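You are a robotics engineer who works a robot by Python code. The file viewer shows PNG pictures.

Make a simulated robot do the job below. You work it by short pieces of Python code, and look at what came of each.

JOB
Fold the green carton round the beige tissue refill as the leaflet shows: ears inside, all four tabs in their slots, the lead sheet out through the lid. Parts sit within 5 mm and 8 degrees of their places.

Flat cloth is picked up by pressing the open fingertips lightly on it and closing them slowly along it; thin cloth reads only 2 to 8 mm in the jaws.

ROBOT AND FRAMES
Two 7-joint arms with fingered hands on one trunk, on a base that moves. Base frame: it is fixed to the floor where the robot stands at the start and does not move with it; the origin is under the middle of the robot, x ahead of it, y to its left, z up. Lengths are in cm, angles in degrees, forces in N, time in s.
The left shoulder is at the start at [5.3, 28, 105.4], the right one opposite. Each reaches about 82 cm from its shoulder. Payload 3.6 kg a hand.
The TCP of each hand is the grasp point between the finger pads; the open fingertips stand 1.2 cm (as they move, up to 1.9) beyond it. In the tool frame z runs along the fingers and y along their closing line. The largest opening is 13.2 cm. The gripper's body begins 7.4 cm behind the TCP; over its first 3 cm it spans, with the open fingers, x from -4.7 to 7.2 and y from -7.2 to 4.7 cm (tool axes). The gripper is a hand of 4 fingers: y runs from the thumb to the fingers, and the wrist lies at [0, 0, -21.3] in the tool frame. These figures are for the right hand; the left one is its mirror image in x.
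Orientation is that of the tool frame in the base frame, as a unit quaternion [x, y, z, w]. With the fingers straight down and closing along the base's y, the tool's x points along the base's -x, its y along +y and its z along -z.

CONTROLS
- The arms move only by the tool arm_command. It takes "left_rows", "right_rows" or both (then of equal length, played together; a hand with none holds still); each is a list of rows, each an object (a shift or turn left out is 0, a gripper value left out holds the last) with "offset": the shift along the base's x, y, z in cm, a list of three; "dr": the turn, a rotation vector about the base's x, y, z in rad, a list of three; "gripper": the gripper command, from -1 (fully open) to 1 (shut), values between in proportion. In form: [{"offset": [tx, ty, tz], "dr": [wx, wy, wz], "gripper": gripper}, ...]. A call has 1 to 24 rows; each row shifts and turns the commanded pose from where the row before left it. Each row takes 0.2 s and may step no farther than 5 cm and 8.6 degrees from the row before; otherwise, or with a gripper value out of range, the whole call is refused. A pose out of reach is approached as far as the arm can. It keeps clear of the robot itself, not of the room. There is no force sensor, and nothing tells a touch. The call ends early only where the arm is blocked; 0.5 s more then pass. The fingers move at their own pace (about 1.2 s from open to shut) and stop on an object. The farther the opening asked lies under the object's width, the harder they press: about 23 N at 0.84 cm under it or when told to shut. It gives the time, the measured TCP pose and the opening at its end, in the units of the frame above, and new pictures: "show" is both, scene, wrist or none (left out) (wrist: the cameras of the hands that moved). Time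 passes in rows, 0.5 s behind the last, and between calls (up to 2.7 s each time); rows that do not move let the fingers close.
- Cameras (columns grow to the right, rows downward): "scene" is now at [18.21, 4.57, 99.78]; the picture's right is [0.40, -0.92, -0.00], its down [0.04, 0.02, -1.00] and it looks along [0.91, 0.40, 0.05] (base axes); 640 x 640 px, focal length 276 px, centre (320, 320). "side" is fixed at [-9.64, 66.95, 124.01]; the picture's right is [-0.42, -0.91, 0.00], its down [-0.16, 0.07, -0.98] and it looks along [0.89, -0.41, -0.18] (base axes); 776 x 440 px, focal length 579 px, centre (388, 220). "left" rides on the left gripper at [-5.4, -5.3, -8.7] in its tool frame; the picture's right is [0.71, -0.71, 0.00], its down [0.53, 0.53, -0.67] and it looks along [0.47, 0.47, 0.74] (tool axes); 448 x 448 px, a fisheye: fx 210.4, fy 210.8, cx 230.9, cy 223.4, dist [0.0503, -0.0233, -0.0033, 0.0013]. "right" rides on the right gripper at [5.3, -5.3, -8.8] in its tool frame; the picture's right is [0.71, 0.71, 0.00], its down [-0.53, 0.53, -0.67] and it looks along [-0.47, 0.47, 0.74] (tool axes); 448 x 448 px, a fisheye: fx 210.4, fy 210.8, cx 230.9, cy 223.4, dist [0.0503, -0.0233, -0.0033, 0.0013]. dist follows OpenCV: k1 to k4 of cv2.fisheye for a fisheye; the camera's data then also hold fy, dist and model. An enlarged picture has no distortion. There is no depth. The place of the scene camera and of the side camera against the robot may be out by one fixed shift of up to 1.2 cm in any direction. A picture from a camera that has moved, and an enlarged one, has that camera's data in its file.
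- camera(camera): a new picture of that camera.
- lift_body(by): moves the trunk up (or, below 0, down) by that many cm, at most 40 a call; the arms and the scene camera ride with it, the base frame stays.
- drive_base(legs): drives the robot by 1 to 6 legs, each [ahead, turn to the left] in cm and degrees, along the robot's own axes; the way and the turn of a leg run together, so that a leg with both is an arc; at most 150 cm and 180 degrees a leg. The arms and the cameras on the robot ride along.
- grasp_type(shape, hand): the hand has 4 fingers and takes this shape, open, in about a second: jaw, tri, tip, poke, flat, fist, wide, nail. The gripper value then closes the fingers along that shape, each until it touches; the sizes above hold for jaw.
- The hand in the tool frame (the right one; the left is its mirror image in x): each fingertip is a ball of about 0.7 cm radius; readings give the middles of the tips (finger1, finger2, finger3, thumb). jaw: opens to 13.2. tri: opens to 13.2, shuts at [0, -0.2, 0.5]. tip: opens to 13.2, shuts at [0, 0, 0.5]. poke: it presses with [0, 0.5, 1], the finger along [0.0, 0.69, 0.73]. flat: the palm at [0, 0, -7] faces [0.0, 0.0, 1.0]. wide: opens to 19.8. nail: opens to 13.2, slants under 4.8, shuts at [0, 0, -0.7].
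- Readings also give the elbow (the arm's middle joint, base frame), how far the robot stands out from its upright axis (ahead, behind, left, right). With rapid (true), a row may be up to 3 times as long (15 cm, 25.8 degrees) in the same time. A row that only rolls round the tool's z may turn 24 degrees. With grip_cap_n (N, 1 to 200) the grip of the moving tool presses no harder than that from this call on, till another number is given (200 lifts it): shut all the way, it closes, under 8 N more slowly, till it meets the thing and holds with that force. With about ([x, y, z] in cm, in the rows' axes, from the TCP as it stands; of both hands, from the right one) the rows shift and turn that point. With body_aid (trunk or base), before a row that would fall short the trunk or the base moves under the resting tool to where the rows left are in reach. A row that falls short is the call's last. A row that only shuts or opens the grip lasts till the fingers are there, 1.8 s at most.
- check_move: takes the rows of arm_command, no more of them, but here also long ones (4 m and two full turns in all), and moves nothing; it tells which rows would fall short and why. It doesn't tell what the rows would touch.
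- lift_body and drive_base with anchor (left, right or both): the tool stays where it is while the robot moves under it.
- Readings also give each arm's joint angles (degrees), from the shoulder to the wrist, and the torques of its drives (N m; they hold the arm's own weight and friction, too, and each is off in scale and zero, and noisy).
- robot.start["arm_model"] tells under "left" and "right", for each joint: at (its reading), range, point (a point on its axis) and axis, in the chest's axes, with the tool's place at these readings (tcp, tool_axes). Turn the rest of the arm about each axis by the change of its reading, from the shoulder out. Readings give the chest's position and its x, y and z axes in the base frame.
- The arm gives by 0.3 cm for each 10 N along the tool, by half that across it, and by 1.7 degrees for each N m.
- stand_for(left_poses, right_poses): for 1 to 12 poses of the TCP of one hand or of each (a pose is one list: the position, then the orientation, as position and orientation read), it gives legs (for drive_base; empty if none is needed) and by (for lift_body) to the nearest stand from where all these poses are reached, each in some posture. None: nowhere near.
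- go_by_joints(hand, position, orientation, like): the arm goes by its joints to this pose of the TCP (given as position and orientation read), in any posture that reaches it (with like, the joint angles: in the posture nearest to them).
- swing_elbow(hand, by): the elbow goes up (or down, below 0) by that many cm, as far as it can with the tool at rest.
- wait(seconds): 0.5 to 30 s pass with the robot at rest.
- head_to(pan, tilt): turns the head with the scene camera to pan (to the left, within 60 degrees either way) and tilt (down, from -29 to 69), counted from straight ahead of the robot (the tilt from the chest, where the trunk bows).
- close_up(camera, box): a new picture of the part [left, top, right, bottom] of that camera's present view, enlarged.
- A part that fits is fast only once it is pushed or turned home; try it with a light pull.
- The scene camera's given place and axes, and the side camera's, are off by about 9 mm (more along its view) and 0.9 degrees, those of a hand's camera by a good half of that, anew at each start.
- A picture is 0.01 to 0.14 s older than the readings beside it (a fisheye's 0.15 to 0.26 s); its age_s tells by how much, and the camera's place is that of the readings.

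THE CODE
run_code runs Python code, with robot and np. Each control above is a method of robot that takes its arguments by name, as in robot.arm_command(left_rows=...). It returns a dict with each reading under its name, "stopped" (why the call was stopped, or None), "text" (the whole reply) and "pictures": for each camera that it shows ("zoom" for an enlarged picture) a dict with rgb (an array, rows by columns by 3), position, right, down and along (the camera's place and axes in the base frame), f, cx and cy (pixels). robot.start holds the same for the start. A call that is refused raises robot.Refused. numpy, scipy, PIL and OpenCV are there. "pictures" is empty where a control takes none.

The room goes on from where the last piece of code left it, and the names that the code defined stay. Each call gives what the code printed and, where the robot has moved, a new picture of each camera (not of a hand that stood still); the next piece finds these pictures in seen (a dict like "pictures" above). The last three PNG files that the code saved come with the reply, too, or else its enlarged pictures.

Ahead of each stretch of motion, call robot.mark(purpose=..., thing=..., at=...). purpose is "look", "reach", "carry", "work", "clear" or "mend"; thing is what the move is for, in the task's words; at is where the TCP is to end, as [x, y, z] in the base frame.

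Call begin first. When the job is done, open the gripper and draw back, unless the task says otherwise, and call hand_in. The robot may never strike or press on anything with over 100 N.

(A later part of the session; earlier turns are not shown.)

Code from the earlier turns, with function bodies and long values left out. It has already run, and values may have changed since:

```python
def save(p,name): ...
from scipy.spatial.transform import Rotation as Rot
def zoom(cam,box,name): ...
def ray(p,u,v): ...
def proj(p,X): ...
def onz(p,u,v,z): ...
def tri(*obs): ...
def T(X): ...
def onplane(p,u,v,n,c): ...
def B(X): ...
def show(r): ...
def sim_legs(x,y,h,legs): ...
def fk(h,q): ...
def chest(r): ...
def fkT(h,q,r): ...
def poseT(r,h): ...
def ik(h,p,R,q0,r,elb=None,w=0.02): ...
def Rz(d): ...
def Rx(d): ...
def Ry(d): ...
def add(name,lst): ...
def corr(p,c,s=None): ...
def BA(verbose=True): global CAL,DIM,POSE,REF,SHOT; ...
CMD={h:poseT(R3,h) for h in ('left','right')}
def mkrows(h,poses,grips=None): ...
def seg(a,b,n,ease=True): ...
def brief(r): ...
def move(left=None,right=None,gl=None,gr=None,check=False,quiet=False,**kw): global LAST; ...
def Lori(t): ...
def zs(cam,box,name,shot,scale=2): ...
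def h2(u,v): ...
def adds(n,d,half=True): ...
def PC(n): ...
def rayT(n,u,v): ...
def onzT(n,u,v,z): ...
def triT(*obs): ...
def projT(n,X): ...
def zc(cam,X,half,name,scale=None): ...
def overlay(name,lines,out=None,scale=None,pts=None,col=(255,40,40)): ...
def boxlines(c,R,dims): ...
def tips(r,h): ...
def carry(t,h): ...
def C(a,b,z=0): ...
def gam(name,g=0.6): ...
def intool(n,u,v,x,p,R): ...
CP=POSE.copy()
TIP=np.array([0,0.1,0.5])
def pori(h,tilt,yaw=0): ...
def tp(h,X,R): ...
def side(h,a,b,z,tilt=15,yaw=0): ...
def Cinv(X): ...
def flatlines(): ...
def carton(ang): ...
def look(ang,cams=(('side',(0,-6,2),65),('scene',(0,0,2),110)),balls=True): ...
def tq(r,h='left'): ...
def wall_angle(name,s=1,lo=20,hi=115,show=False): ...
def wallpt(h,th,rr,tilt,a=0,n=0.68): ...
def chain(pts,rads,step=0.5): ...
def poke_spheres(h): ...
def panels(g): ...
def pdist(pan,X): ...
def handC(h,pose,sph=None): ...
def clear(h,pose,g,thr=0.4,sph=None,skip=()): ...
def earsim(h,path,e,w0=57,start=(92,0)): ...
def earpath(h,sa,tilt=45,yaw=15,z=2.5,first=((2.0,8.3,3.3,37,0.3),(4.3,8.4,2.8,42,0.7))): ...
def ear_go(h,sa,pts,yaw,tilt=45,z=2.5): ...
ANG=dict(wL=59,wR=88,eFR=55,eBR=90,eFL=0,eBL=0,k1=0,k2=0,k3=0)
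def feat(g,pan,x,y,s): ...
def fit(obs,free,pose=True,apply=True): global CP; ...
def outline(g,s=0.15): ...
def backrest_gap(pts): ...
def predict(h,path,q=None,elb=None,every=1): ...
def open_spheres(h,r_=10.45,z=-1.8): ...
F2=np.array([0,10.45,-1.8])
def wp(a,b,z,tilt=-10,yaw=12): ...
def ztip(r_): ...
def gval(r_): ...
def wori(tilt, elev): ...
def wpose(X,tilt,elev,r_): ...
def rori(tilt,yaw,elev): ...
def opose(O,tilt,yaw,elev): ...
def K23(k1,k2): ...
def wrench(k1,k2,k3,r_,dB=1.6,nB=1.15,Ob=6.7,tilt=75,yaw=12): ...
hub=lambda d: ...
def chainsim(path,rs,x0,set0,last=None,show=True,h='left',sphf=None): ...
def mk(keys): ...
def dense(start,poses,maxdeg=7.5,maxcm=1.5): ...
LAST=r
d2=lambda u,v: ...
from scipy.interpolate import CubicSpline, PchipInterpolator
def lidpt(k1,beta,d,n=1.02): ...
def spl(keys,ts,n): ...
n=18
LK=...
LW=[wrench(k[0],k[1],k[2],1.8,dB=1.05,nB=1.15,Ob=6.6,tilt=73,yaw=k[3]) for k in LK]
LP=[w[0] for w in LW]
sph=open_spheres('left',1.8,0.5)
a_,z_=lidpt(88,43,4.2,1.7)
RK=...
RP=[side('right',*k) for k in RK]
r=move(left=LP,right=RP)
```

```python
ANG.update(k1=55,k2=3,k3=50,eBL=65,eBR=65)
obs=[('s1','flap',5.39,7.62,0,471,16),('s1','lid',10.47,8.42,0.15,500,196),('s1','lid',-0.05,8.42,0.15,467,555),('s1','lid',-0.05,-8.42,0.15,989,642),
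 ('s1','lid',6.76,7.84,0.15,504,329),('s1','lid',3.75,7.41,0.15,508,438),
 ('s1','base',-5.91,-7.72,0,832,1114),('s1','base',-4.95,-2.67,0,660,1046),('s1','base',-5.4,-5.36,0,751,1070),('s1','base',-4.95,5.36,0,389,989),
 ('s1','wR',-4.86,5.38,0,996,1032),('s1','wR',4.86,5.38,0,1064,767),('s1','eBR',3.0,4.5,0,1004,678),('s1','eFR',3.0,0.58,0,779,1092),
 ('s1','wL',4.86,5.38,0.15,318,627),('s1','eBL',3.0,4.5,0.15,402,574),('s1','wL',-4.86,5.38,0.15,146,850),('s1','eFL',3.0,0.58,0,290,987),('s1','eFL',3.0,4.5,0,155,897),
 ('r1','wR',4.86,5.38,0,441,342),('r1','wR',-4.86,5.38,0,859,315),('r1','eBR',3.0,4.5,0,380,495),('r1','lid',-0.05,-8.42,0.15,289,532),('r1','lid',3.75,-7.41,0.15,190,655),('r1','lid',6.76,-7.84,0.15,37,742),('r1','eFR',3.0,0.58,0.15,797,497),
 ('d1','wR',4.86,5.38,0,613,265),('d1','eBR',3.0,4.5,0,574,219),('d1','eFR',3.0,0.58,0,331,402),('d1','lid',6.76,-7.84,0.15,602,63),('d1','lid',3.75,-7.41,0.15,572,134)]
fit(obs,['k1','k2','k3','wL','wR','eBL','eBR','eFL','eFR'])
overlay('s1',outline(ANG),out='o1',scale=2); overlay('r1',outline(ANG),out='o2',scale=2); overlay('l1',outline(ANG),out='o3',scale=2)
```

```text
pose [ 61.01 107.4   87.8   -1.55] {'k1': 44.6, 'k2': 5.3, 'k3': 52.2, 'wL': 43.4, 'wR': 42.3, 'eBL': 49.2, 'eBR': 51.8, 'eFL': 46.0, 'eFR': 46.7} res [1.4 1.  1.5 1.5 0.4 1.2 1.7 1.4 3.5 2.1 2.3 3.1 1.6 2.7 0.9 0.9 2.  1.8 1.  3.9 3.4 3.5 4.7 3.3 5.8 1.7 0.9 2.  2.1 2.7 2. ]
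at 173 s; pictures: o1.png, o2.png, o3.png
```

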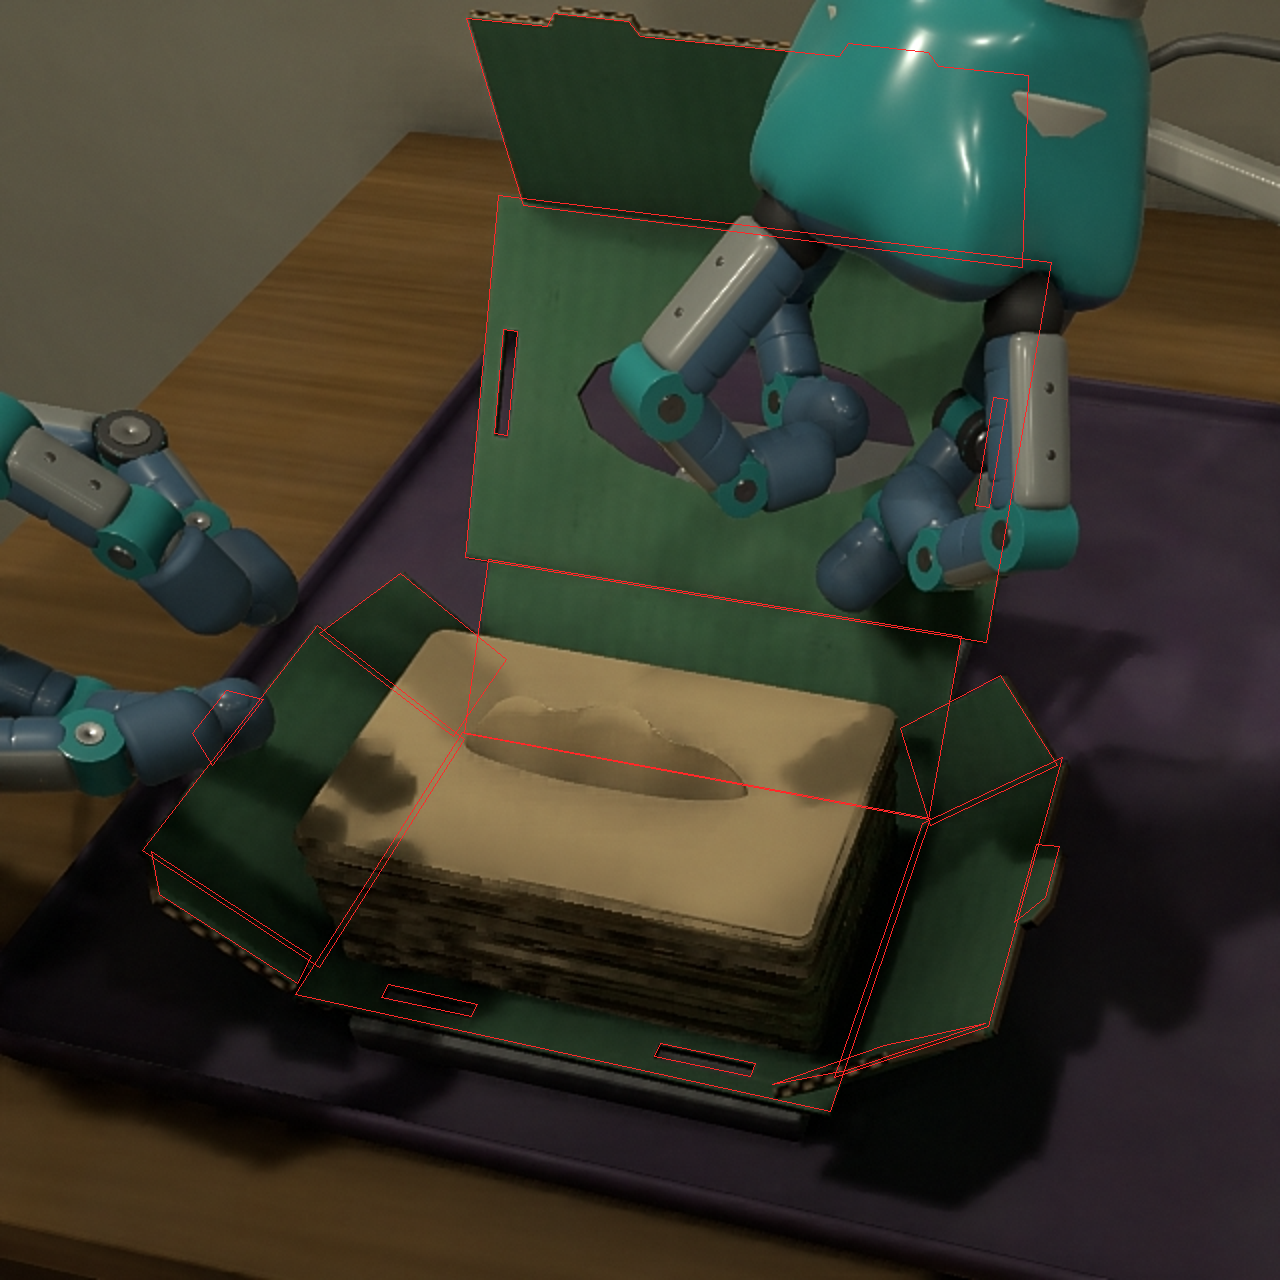

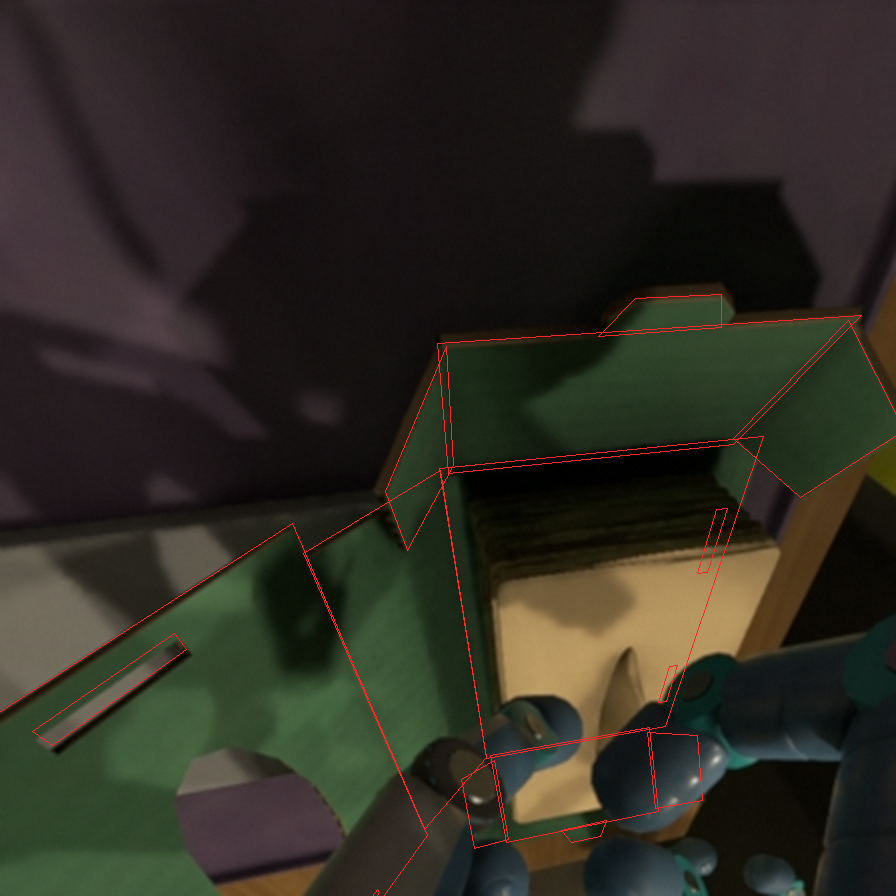

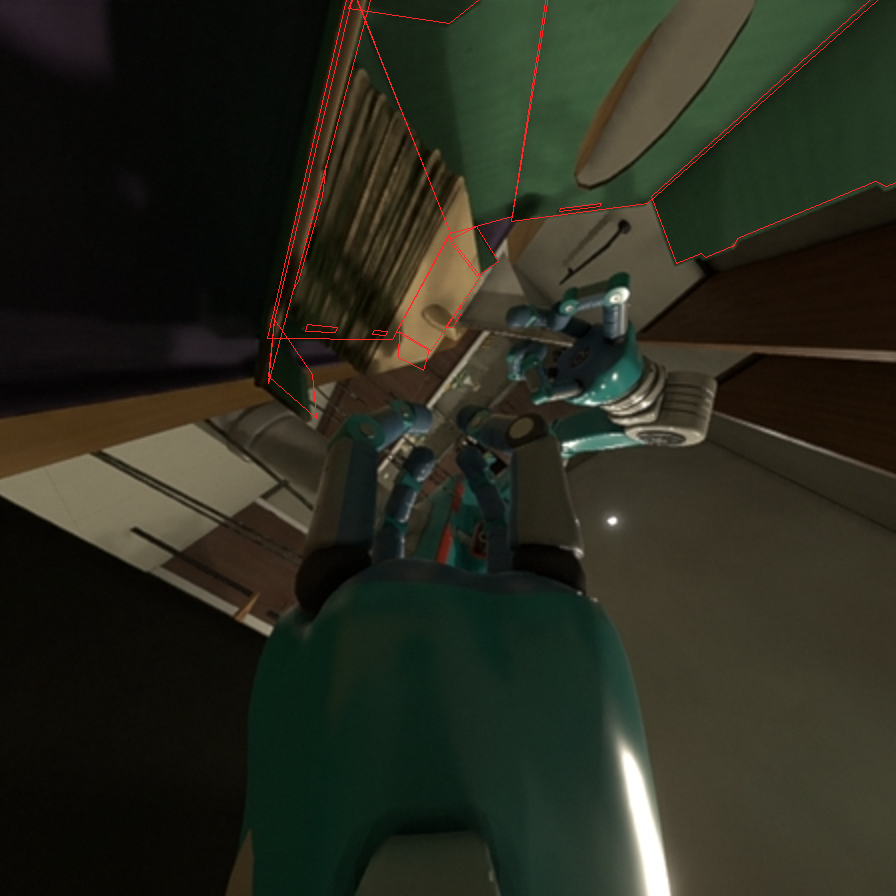

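```python
from scipy.optimize import brentq
def onlid(h,k1,k2,d,b,tilt,yaw,gap=0.0):
    g={'k1':k1,'k2':k2,'k3':52}; pan=panels(g)['lid']; S,N=poke_spheres(h); m=(N=='thumb')
    def pose(n_):
        a,z=lidpt(k1,180-k1-k2,d,n_); return side(h,a,b,z,tilt,yaw)
    def f(n_):
        X,rad,_=handC(h,pose(n_),(S[m],N[m])); o,R,_p=pan; L=(X-o)@R
        dy=np.maximum(np.abs(L[:,1])-8.42,0); dz=-L[:,2]-0.15
        dist=np.where(dz>0,np.hypot(dy,dz),np.where(dy>0,dy,dz))
        return (dist-rad).min()-gap
    n_=brentq(f,0.2,5); return pose(n_),n_
LKeys=[(45,5,6.5,6.6,82,14),(58,14,6.2,6.6,82,15),(70,25,5.8,6.6,76,17),(79,36,5.5,6.6,68,18),(82,48,5.3,6.6,57,16),(82,66,5.0,6.6,44,10),(82,84,4.8,6.6,34,6)]
for k in LKeys:
    ps,n_=onlid('left',*k); g=dict(ANG); g.update(k1=k[0],k2=k[1],eBL=max(50,k[0]),eBR=max(50,k[0]))
    print(k,round(n_,2),Cinv(ps[0]+ps[1]@TIP).round(1),clear('left',ps,g,0.7))
hold=side('right',-3.0,5.2,5.1,48,-22)
for k in LKeys:
    g=dict(ANG); g.update(k1=k[0],k2=k[1]); print(k[:2],clear('right',side('right',-3.0,5.2,5.6,48,-22),g,1.2))
```

```text
(45, 5, 6.5, 6.6, 82, 14) 0.84 [13.9  6.7  8.2] {'sx--lid': 0.55, 'top-lid': 0.47, 'thumb-lid': 0.0}
(58, 14, 6.2, 6.6, 82, 15) 0.97 [11.   6.7 10.2] {'top-lid': -0.11, 'thumb-lid': 0.0, 'top-flap': 0.68}
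(70, 25, 5.8, 6.6, 76, 17) 1.51 [ 8.1  6.7 11. ] {'sx--lid': 0.26, 'top-lid': 0.19, 'thumb-lid': 0.0}
(79, 36, 5.5, 6.6, 68, 18) 1.79 [ 5.6  6.7 11. ] {'sx--lid': -0.48, 'thumb-lid': 0.0}
(82, 48, 5.3, 6.6, 57, 16) 1.61 [ 3.8  6.7 10.5] {'sx--lid': -0.85, 'thumb-lid': -0.0, 'sx--flap': 0.28}
(82, 66, 5.0, 6.6, 44, 10) 1.19 [2.4 6.7 9. ] {'sx--lid': -0.23, 'thumb-lid': -0.0, 'sx--flap': 0.11}
(82, 84, 4.8, 6.6, 34, 6) 1.11 [1.6 6.7 7.6] {'thumb-lid': 0.0}
(45, 5) {'thumb-refill': -0.22}
(58, 14) {'thumb-refill': -0.22}
(70, 25) {'thumb-refill': -0.22}
(79, 36) {'thumb-refill': -0.22}
(82, 48) {'top-lid': 1.17, 'top-flap': -0.8, 'thumb-refill': -0.22}
(82, 66) {'sx--lid': 0.47, 'top-lid': -0.65, 'sx+-flap': 0.28, 'top-flap': -0.63, 'thumb-refill': -0.22}
(82, 84) {'sx--lid': -0.75, 'sx+-lid': 0.57, 'top-lid': 0.31, 'thumb-lid': 0.68, 'sx--flap': 1.12, 'sx+-flap': -0.25, 'top-flap': 0.48, 'thumb-flap': 0.64, 'thumb-refill': -0.22}
at 173 s; pictures: none, as the robot has not moved
```

```python
WS=open_spheres('left')
def onlidw(k1,k2,d,b,tilt,yaw,gap=0.0):
    g={'k1':k1,'k2':k2,'k3':52}; pan=panels(g)['lid']; S,N=WS; m=(N=='f2')
    def pose(n_):
        a,z=lidpt(k1,180-k1-k2,d,n_); return wp(a,b,z,tilt,yaw)
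    def f(n_):
        X,rad,_=handC('left',pose(n_),(S[m],N[m])); o,R,_p=pan; L=(X-o)@R
        dy=np.maximum(np.abs(L[:,1])-8.42,0); dz=-L[:,2]-0.15
        return (np.where(dz>0,np.hypot(dy,dz),np.where(dy>0,dy,dz))-rad).min()-gap
    n_=brentq(f,0.2,6); return pose(n_),n_
LKeys=[(45,5,6.0,6.5,8,0),(58,14,6.0,6.5,8,-2),(70,25,5.8,6.5,6,-5),(79,34,5.6,6.5,4,-5),(82,42,5.4,6.5,2,-4),(82,62,5.1,6.5,0,-2),(82,84,4.8,6.5,0,0)]
PS=[]
for k in LKeys:
    ps,n_=onlidw(*k); PS.append(ps); g=dict(ANG); g.update(k1=k[0],k2=k[1],eBL=max(50,k[0]),eBR=max(50,k[0]))
    print(k,round(n_,2),Cinv(ps[0]+ps[1]@F2).round(1),clear('left',ps,g,1.0,WS))
def posespl(poses,ts,n):
    from scipy.spatial.transform import RotationSpline
    f=PchipInterpolator(ts,np.array([p_[0] for p_ in poses])); R0=poses[-1][1]
    g=PchipInterpolator(ts,np.array([Rot.from_matrix(p_[1]@R0.T).as_rotvec() for p_ in poses]))
    return [(f(i),Rot.from_rotvec(g(i)).as_matrix()@R0) for i in range(1,n+1)]
def steps(h,path):
    last=CMD[h]; o=[]
    for p_ in path: o.append((np.linalg.norm(p_[0]-last[0]),np.degrees(Rot.from_matrix(p_[1]@last[1].T).magnitude()))); last=p_
    return np.array(o).max(0).round(1)
pre,_=onlidw(45,5,6.0,6.5,8,0,gap=0.9)
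out=(pre[0]+Rz(CP[3])@[-0.6,4.6,0.6],pre[1])
n=22
rv=Rot.from_matrix(CMD['left'][1]@pre[1].T).as_rotvec(); Ri=lambda t:Rot.from_rotvec(rv*(1-t)).as_matrix()@pre[1]
POS=PchipInterpolator([0,5,11,17,22],np.array([CMD['left'][0],C(-1.5,14,14),C(6,20.5,13),out[0],pre[0]]))
LP=[(POS(i),Ri(min(1,i/16))) for i in range(1,n+1)]
RK=spl([(a_,5.8,z_,18,42),(1.0,5.8,9.2,28,20),(-2.4,5.4,7.6,44,-14),(-3.0,5.2,6.4,48,-22),(-3.0,5.2,5.25,48,-22),(-3.0,5.2,5.25,48,-22)],[0,5,11,14,18,22],n)
RP=[side('right',*k) for k in RK]
print(steps('left',LP),steps('right',RP))
for i in range(n):
    r_=1.9 if i<5 else min(10.45,1.9+(i-4)*1.8)
    print(i,clear('left',LP[i],ANG,1.2,open_spheres('left',r_,ztip(r_))),clear('right',RP[i],ANG,0.8))
q=predict('left',LP,every=4); predict('left',PS,q=q)
print(robot.check_move(left_rows=mkrows('left',LP[::2]+PS),right_rows=mkrows('right',RP[::2]+[RP[-1]]*len(PS)))['text'])
```

```text
(45, 5, 6.0, 6.5, 8, 0) 1.89 [14.4  6.6  7.2] {'f2-lid': -0.0}
(58, 14, 6.0, 6.5, 8, -2) 1.29 [11.2  6.6  9.9] {'f2-lid': 0.0}
(70, 25, 5.8, 6.5, 6, -5) 0.98 [ 7.6  6.6 10.9] {'f2-lid': 0.0}
(79, 34, 5.6, 6.5, 4, -5) 0.92 [ 4.9  6.6 10.8] {'f2-lid': 0.0}
(82, 42, 5.4, 6.5, 2, -4) 0.88 [ 3.7  6.6 10.3] {'f2-lid': -0.0}
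(82, 62, 5.1, 6.5, 0, -2) 0.83 [2.4 6.6 9. ] {'f2-lid': -0.0}
(82, 84, 4.8, 6.5, 0, 0) 0.79 [1.5 6.6 7.3] {'f2-lid': 0.0}
[2.8 6.9] [0.8 7.1]
0 {} {}
1 {} {}
2 {} {}
3 {} {}
4 {} {}
5 {} {}
6 {} {}
7 {} {}
8 {} {}
9 {} {}
10 {} {}
11 {} {}
12 {} {}
13 {} {'thumb-refill': 0.58}
14 {} {'thumb-refill': 0.21}
15 {} {'thumb-refill': -0.16}
16 {} {'thumb-refill': -0.45}
17 {} {'thumb-refill': -0.57}
18 {} {'thumb-refill': -0.57}
19 {} {'thumb-refill': -0.57}
20 {} {'thumb-refill': -0.57}
21 {'f2-lid': 0.86} {'thumb-refill': -0.57}
0 [ 35.  66. -72.  90. -15.  46. -34.] elbow [ 34.32 146.48 124.37] err 0.0 gap 10.9
4 [ 48.  78. -84. 100. -18.  30.  -5.] elbow [ 34.38 148.45 132.03] err 0.0 gap 16.6
8 [  74.   76. -111.   95.  -29.   25.   34.] elbow [ 39.17 146.05 137.72] err 0.0 gap 19.7
12 [  87.   55. -131.   75.  -28.   30.   66.] elbow [ 47.61 137.93 138.91] err 0.0 gap 20.2
16 [  72.   28. -132.   23.  -23.   58.   78.] elbow [ 50.99 127.35 126.43] err 0.0 gap 17.2
20 [  72.   24. -132.   20.  -23.   58.   81.] elbow [ 51.18 125.33 125.64] err 0.0 gap 16.9
21 [  73.   23. -133.   23.  -23.   57.   83.] elbow [ 51.44 124.98 126.22] err 0.0 gap 17.2
0 [  77.   27. -134.   34.  -24.   51.   86.] elbow [ 51.94 126.47 128.97] err 0.0 gap 18.2
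1 [  87.   35. -138.   57.  -26.   42.   89.] elbow [ 52.12 129.09 135.19] err 0.0 gap 19.9
2 [  93.   38. -143.   71.  -30.   35.   92.] elbow [ 51.84 129.71 139.12] err 0.0 gap 20.4
3 [  97.   39. -147.   80.  -33.   29.   97.] elbow [ 51.67 129.48 141.26] err 0.0 gap 20.5
4 [  98.   40. -147.   85.  -41.   27.  107.] elbow [ 51.51 129.69 141.85] err 0.0 gap 20.5
5 [  98.   40. -147.   89.  -52.   25.  119.] elbow [ 51.49 129.81 141.73] err 0.0 gap 20.5
6 [  96.   39. -147.   90.  -57.   22.  126.] elbow [ 51.6  129.96 140.58] err 0.0 gap 20.4
every row is in reach
left fingertips at the last pose, as now bent (base frame): [[115.0, 77.1, 92.8], [115.6, 74.5, 92.8], [118.2, 75.1, 92.8], [117.6, 77.7, 92.8]]
right fingertips at the last pose, as now bent (base frame): [[98.2, 59.7, 95.1], [100.4, 58.9, 96.6], [100.5, 56.5, 95.1], [101.2, 59.6, 93.0]]
at 173 s; pictures: scene, side
```

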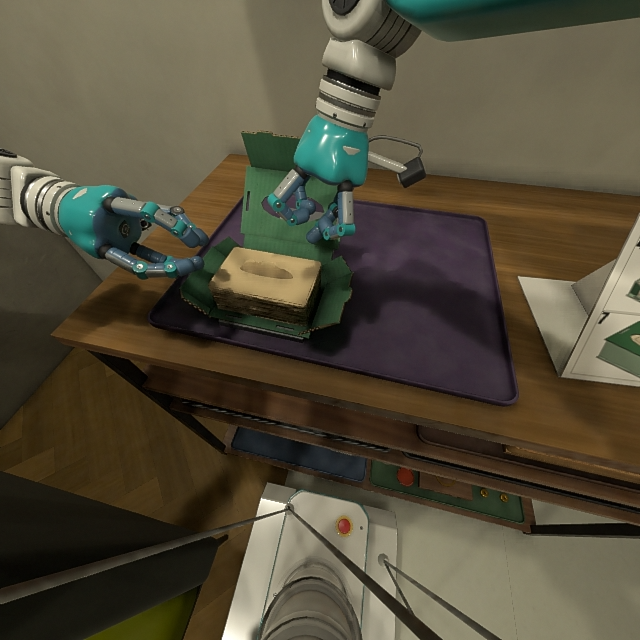

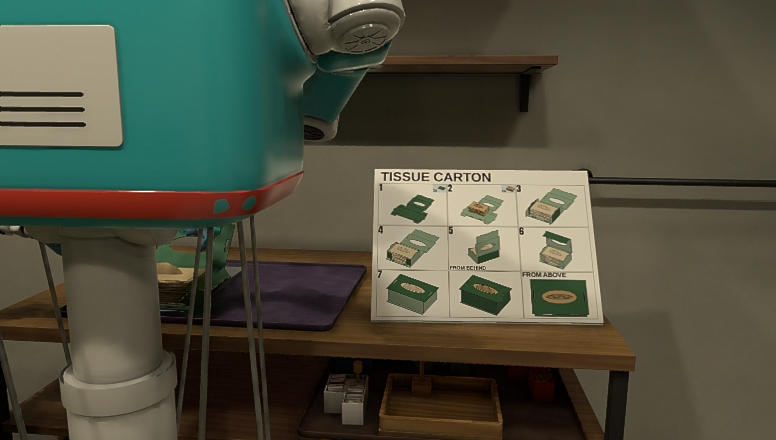

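```python
pre,_=onlidw(45,5,6.0,6.5,8,9,gap=0.7)
out=(pre[0]+Rz(CP[3])@[-0.6,4.4,0.6],pre[1])
rv=Rot.from_matrix(CMD['left'][1]@pre[1].T).as_rotvec(); Ri=lambda t:Rot.from_rotvec(rv*(1-t)).as_matrix()@pre[1]
POS=PchipInterpolator([0,5,11,17,22],np.array([CMD['left'][0],C(-1.8,14,13.5),C(5,20.5,12),out[0],pre[0]]))
LP=[(POS(i),Ri(min(1,i/16))) for i in range(1,n+1)]
RK=spl([(a_,5.8,z_,18,42),(1.0,5.8,9.2,28,20),(-2.4,5.4,7.6,44,-14),(-3.0,5.2,6.4,48,-22),(-3.0,5.2,5.33,48,-22),(-3.0,5.2,5.33,48,-22)],[0,5,11,14,19,22],n)
RP=[side('right',*k) for k in RK]
bad={}
for i in range(n):
    r_=1.9 if i<4 else min(10.45,1.9+(i-3)*1.8); c=clear('left',LP[i],ANG,1.0,open_spheres('left',r_,ztip(r_)))
    if c: bad[i]=c
print(bad,steps('left',LP))
robot.mark(purpose='mend',thing='lid of the carton',at=[float(x) for x in B(LP[-1][0])])
r=move(left=LP,right=RP,gl=[None]*4+[-1])
print(r['left_fingertips']); print([np.round(Cinv(t),2) for t in tips(r,'left')])
zc('scene',C(6,3,7),110,'s1'); zc('left',C(12,6,7),170,'l1')
```

```text
{21: {'f2-lid': 0.67}} [2.5 7.3]
t 177.9 stopped None chest z 134.68
left [ 75.05 123.31  91.11] err [-0.08 -0.23  0.07] [-0.07  0.   -0.23] w 19.66 elbow [ 51.71 128.21 129.97] j [77.8, 31.3, -128.8, 42.8, -33.4, 46.5, 99.7]
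right [ 57.67 101.91  93.81] err [ 0.02 -0.09  0.62] [ 0.34 -0.18  0.24] w 0.0 elbow [ 40.68  60.37 109.5 ] j [32.4, 14.7, -63.1, 92.4, 29.5, -43.8, 7.4]
[[-10.41, -0.08, -1.82], [0.06, 10.42, -1.72], [10.17, 0.01, -1.56], [0.0, -10.32, -1.74]]
[array([ 3.26, 15.03,  5.11]), array([15.19,  6.34,  6.48]), array([23.62, 18.05,  4.86]), array([12.  , 26.63,  3.59])]
at 178 s; pictures: scene, right, left, side, s1.png, l1.png
```

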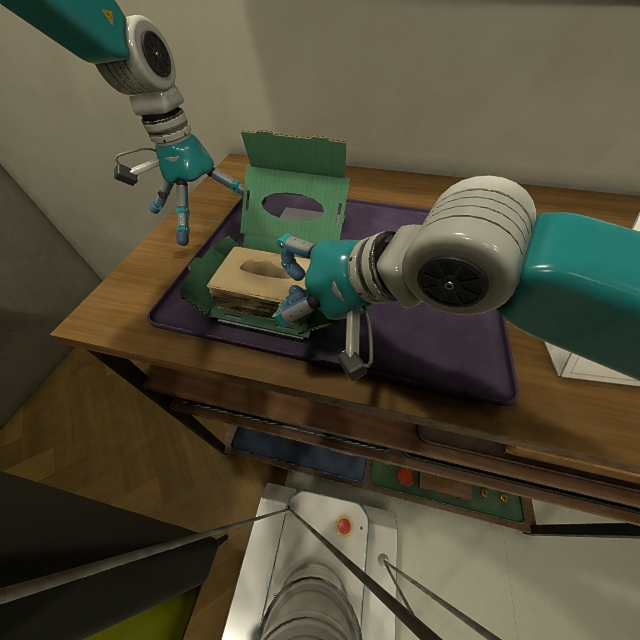

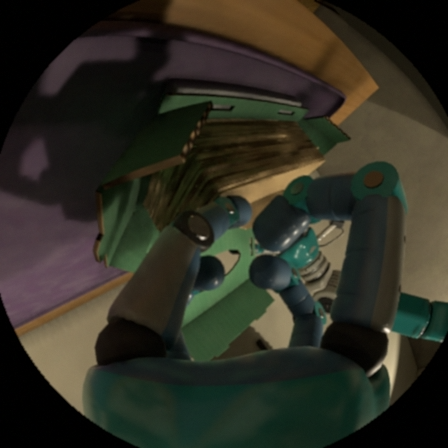

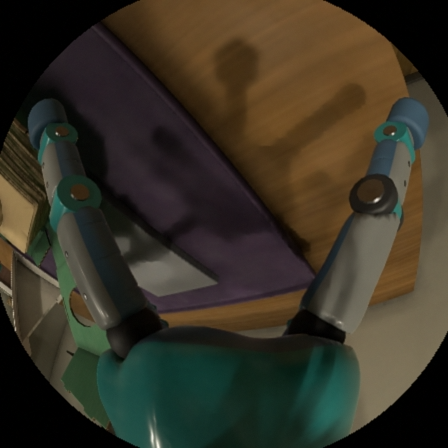

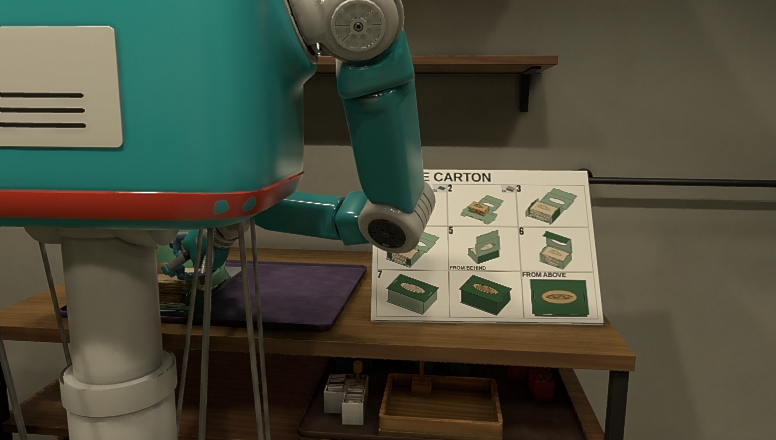

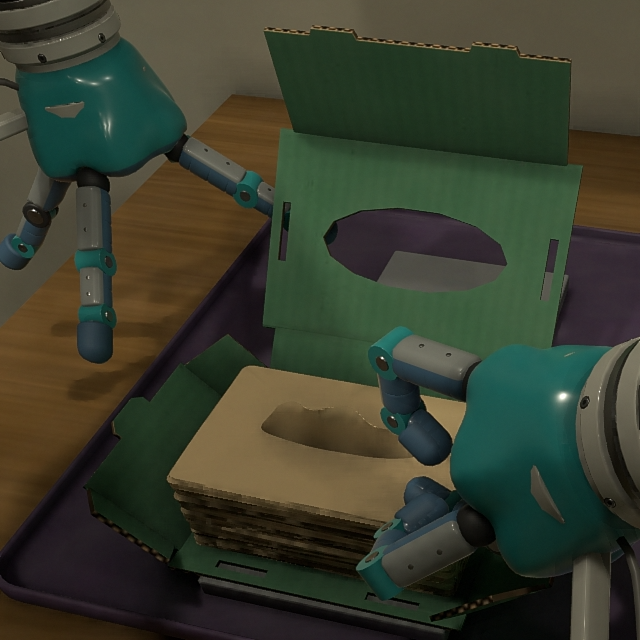

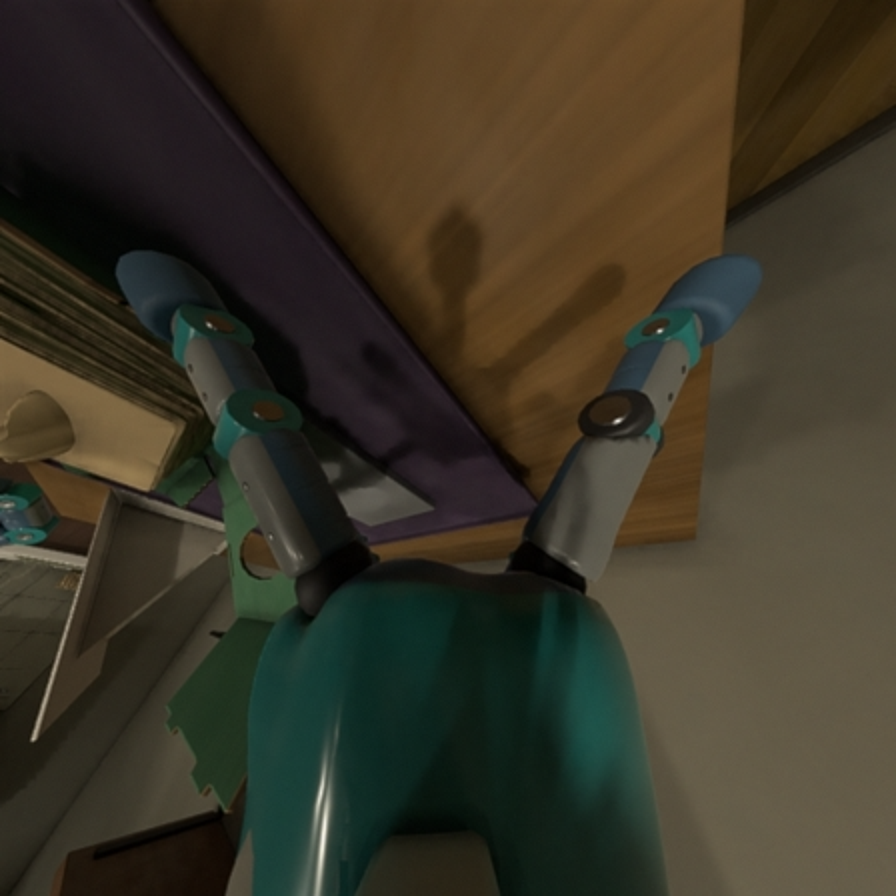

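```python
LKeys=[(45,5,6.0,6.6,8,9),(58,14,6.0,6.6,8,5),(70,24,5.8,6.65,6,1),(78,32,5.6,6.65,4,-1),(82,38,5.5,6.65,3,-2)]
PS=[onlidw(*k)[0] for k in LKeys]
LP=posespl([CMD['left']]+PS,[0,2,6,9.5,12.5,16],16); print(steps('left',LP))
for kk in ((82,38),(72,50),(90,28)):
    g=dict(ANG); g.update(k1=kk[0],k2=kk[1]); print(kk,clear('right',side('right',-3.0,5.2,5.9,48,-22),g,2.5,skip=('wR','eFR','tabR','eBR')))
robot.mark(purpose='work',thing='lid of the carton',at=[float(x) for x in B(LP[-1][0])])
r=move(left=LP)
print(r['left_fingertips']); print([np.round(Cinv(t),2) for t in tips(r,'left')])
zc('scene',C(2,1,7),100,'s1',2); zc('left',C(4,7,6),130,'l1')
```

```text
[1.  1.4]
(82, 38) {'sx--lid': 2.31, 'palm-flap': 1.74, 'top-flap': 0.23, 'sx--refill': 2.43, 'thumb-refill': 0.08}
(72, 50) {'palm-flap': 1.82, 'top-flap': -0.27, 'sx--refill': 2.43, 'thumb-refill': 0.08}
(90, 28) {'sx--lid': 2.0, 'top-lid': 2.46, 'palm-flap': 1.76, 'top-flap': 0.54, 'sx--refill': 2.43, 'thumb-refill': 0.08}
t 181.5 stopped None chest z 134.8
left [ 65.98 124.2   96.08] err [ 0.13 -0.11  0.06] [-0.42  0.31  0.16] w 19.67 elbow [ 49.27 135.38 138.65] j [88.0, 50.4, -125.7, 85.2, -68.0, 38.9, 122.6]
right [ 57.64 101.99  93.83] err [-0.01 -0.01  0.64] [ 0.54 -0.06  0.32] w 0.0 elbow [ 40.47  60.34 109.66] j [32.3, 14.6, -63.2, 92.1, 29.5, -43.3, 7.3]
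[[-10.41, -0.08, -1.82], [0.03, 10.6, -1.87], [10.17, 0.01, -1.56], [0.0, -10.32, -1.74]]
[array([-5.88, 17.45, 10.15]), array([ 4.21,  6.47, 10.78]), array([14.68, 16.69,  9.79]), array([ 4.85, 27.33,  9.4 ])]
at 181 s; pictures: scene, left, side, s1.png, l1.png
```

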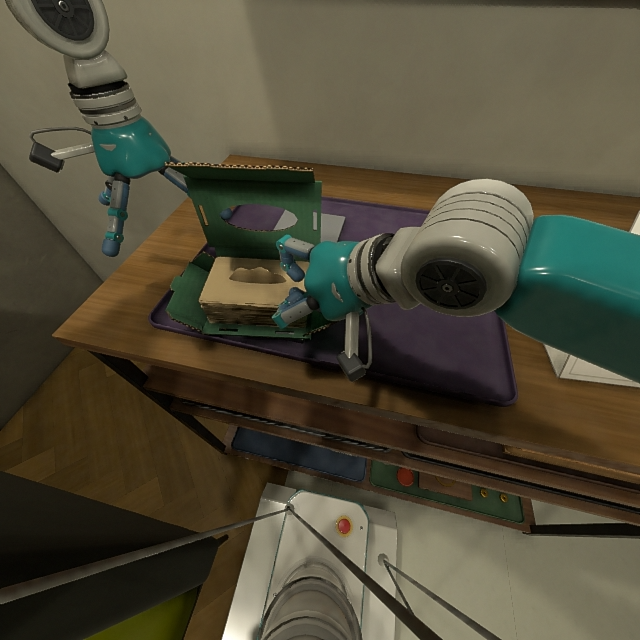

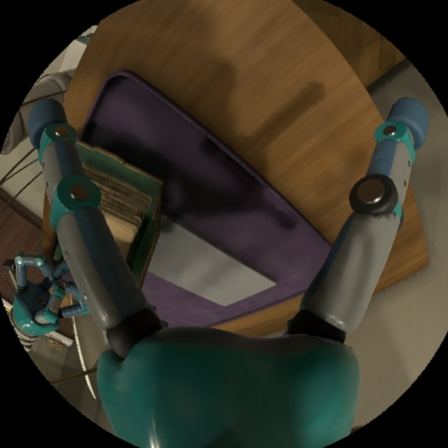

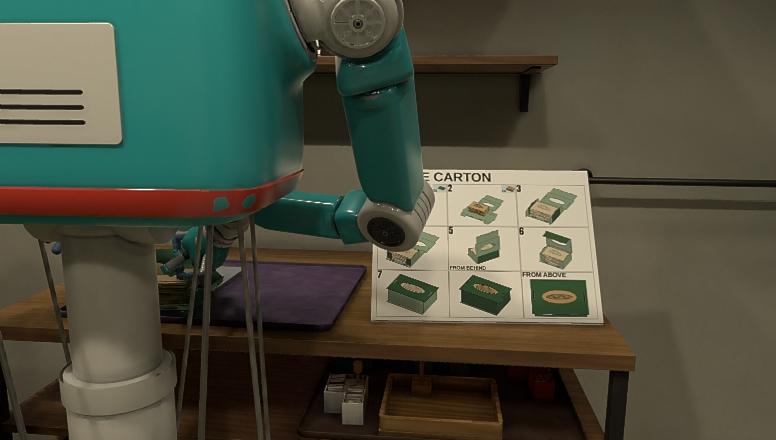

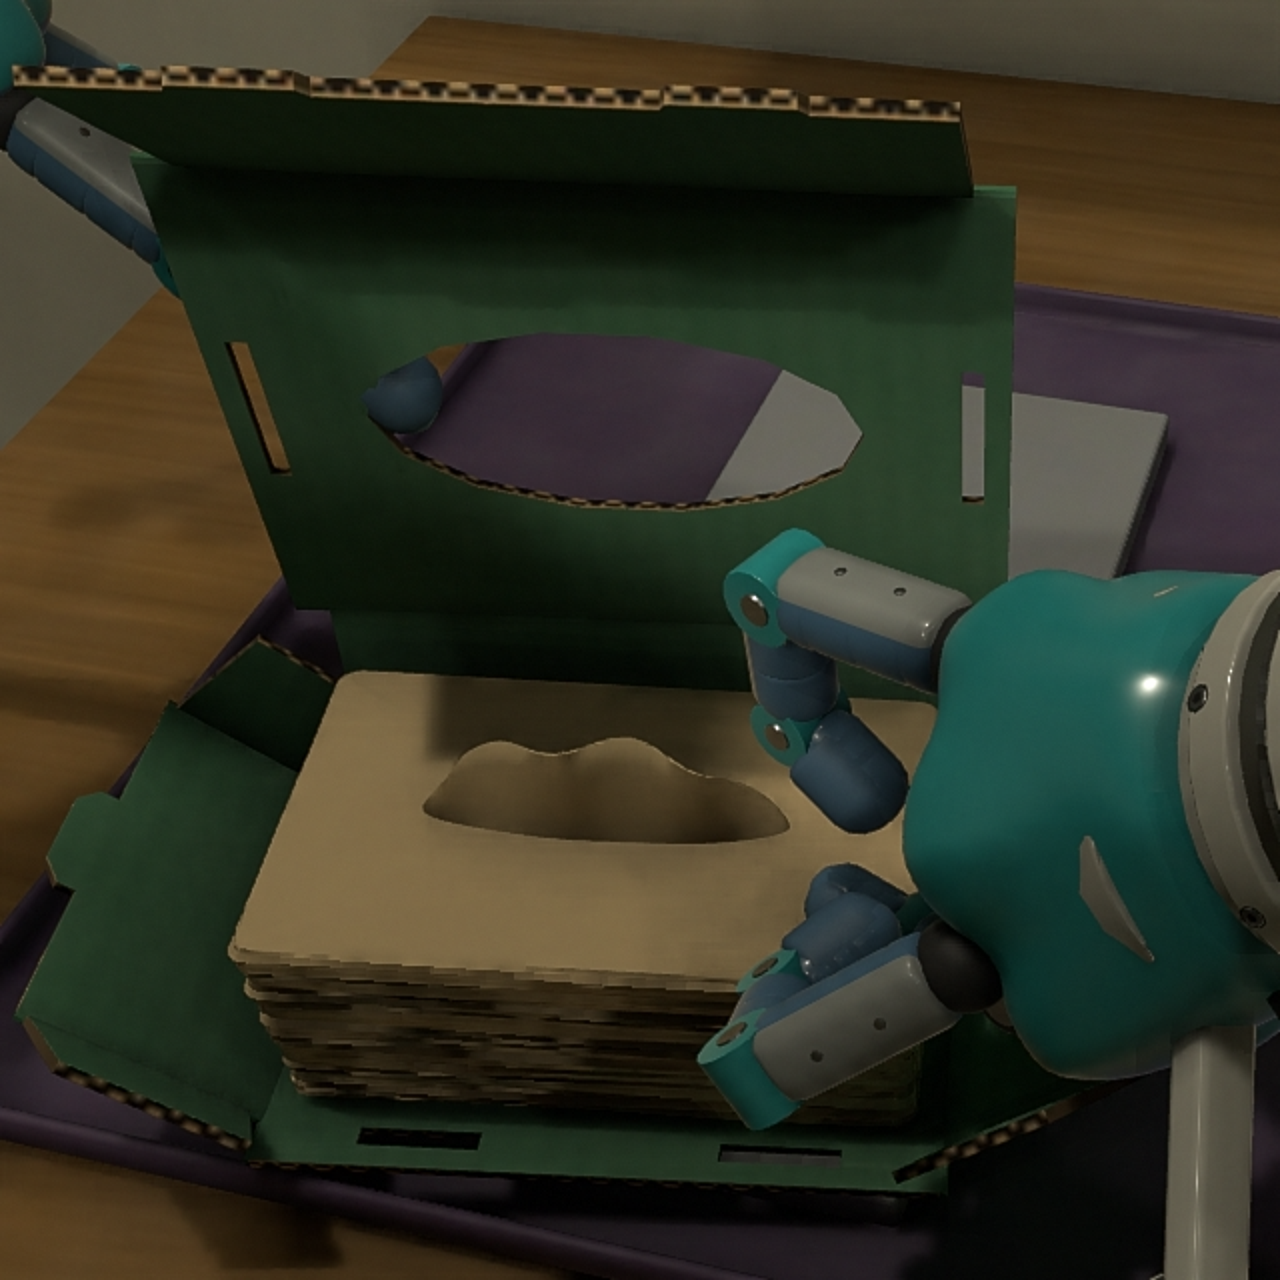

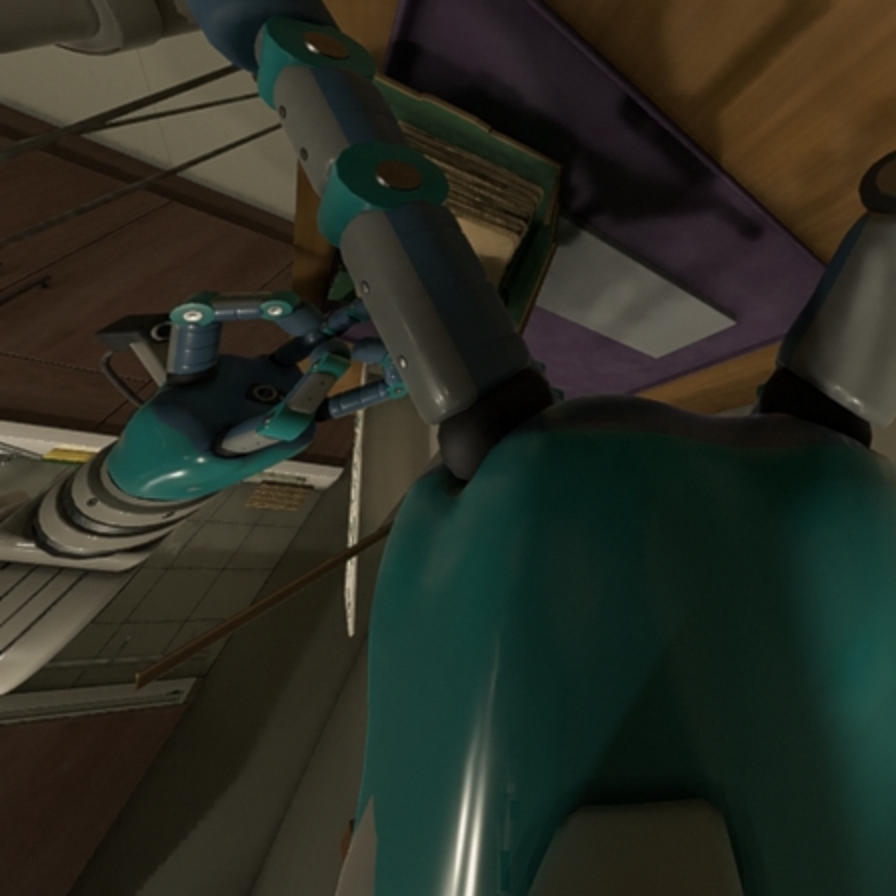

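```python
CP0=CP.copy(); ANG.update(k1=72,k2=25,k3=52,eBL=72,eBR=72); CP=CP+np.array([-1,0.5,0,10])
zc('right',C(-3,-3,2),150,'r1')
obs=[('s1','flap',5.39,7.62,0,13,75),('s1','flap',5.39,-7.62,0,961,110),('s1','lid',10.47,8.42,0.15,132,160),('s1','lid',10.47,-8.42,0.15,1016,193),('s1','lid',-0.05,8.42,0.15,297,608),
 ('s1','lid',6.76,7.84,0.15,226,343),('s1','lid',3.75,7.41,0.15,291,473),('s1','lid',6.76,-7.84,0.15,985,374),('s1','lid',3.75,-7.41,0.15,962,502),
 ('s1','base',-5.91,-7.72,0,946,1190),('s1','base',-4.95,-2.67,0,722,1144),('s1','base',-5.4,-5.36,0,841,1164),('s1','base',-4.95,5.36,0,362,1129),('s1','base',-5.4,2.67,0,477,1149),
 ('s1','wL',4.86,5.38,0.15,172,703),('s1','eBL',3.0,4.5,0,260,641),('s1','wL',-4.86,5.38,0.15,22,1016),('s1','eFL',3.0,0.58,0,249,1145),('s1','eFL',3.0,4.5,0,57,1069),('s1','eFR',3.0,0.58,0,896,1177)]
fit(obs,['k1','k2','k3','wL','eBL','eFL'])
overlay('s1',outline(ANG),out='o1',scale=2); overlay('r1',outline(ANG),out='o2',scale=2)
print(K23(ANG['k1'],ANG['k2']),[np.round(Cinv(t),2) for t in tips(LAST,'left')],np.round(Cinv(tips(LAST,'right')[3]),2))
print(clear('left',CMD['left'],ANG,1.0,WS))
```

```text
pose [ 59.48 108.23  87.8    9.72] {'k1': 80.0, 'k2': 7.9, 'k3': 52.7, 'wL': 38.6, 'eBL': 76.5, 'eFL': 45.9} res [2.9 9.7 3.5 4.8 6.8 4.1 3.8 3.2 0.7 1.2 0.6 1.3 2.5 1.4 4.6 1.3 0.7 0.2 0.9 6.4]
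(array([6.15, 5.3 ]), array([ 6.52, 15.69])) [array([-0.99, 17.18, 10.15]), array([ 6.77,  4.43, 10.78]), array([19.03, 12.41,  9.79]), array([11.47, 24.77,  9.4 ])] [-2.65 -5.57  5.71]
{'f2-lid': -0.77}
at 181 s; pictures: r1.png, o1.png, o2.png
```

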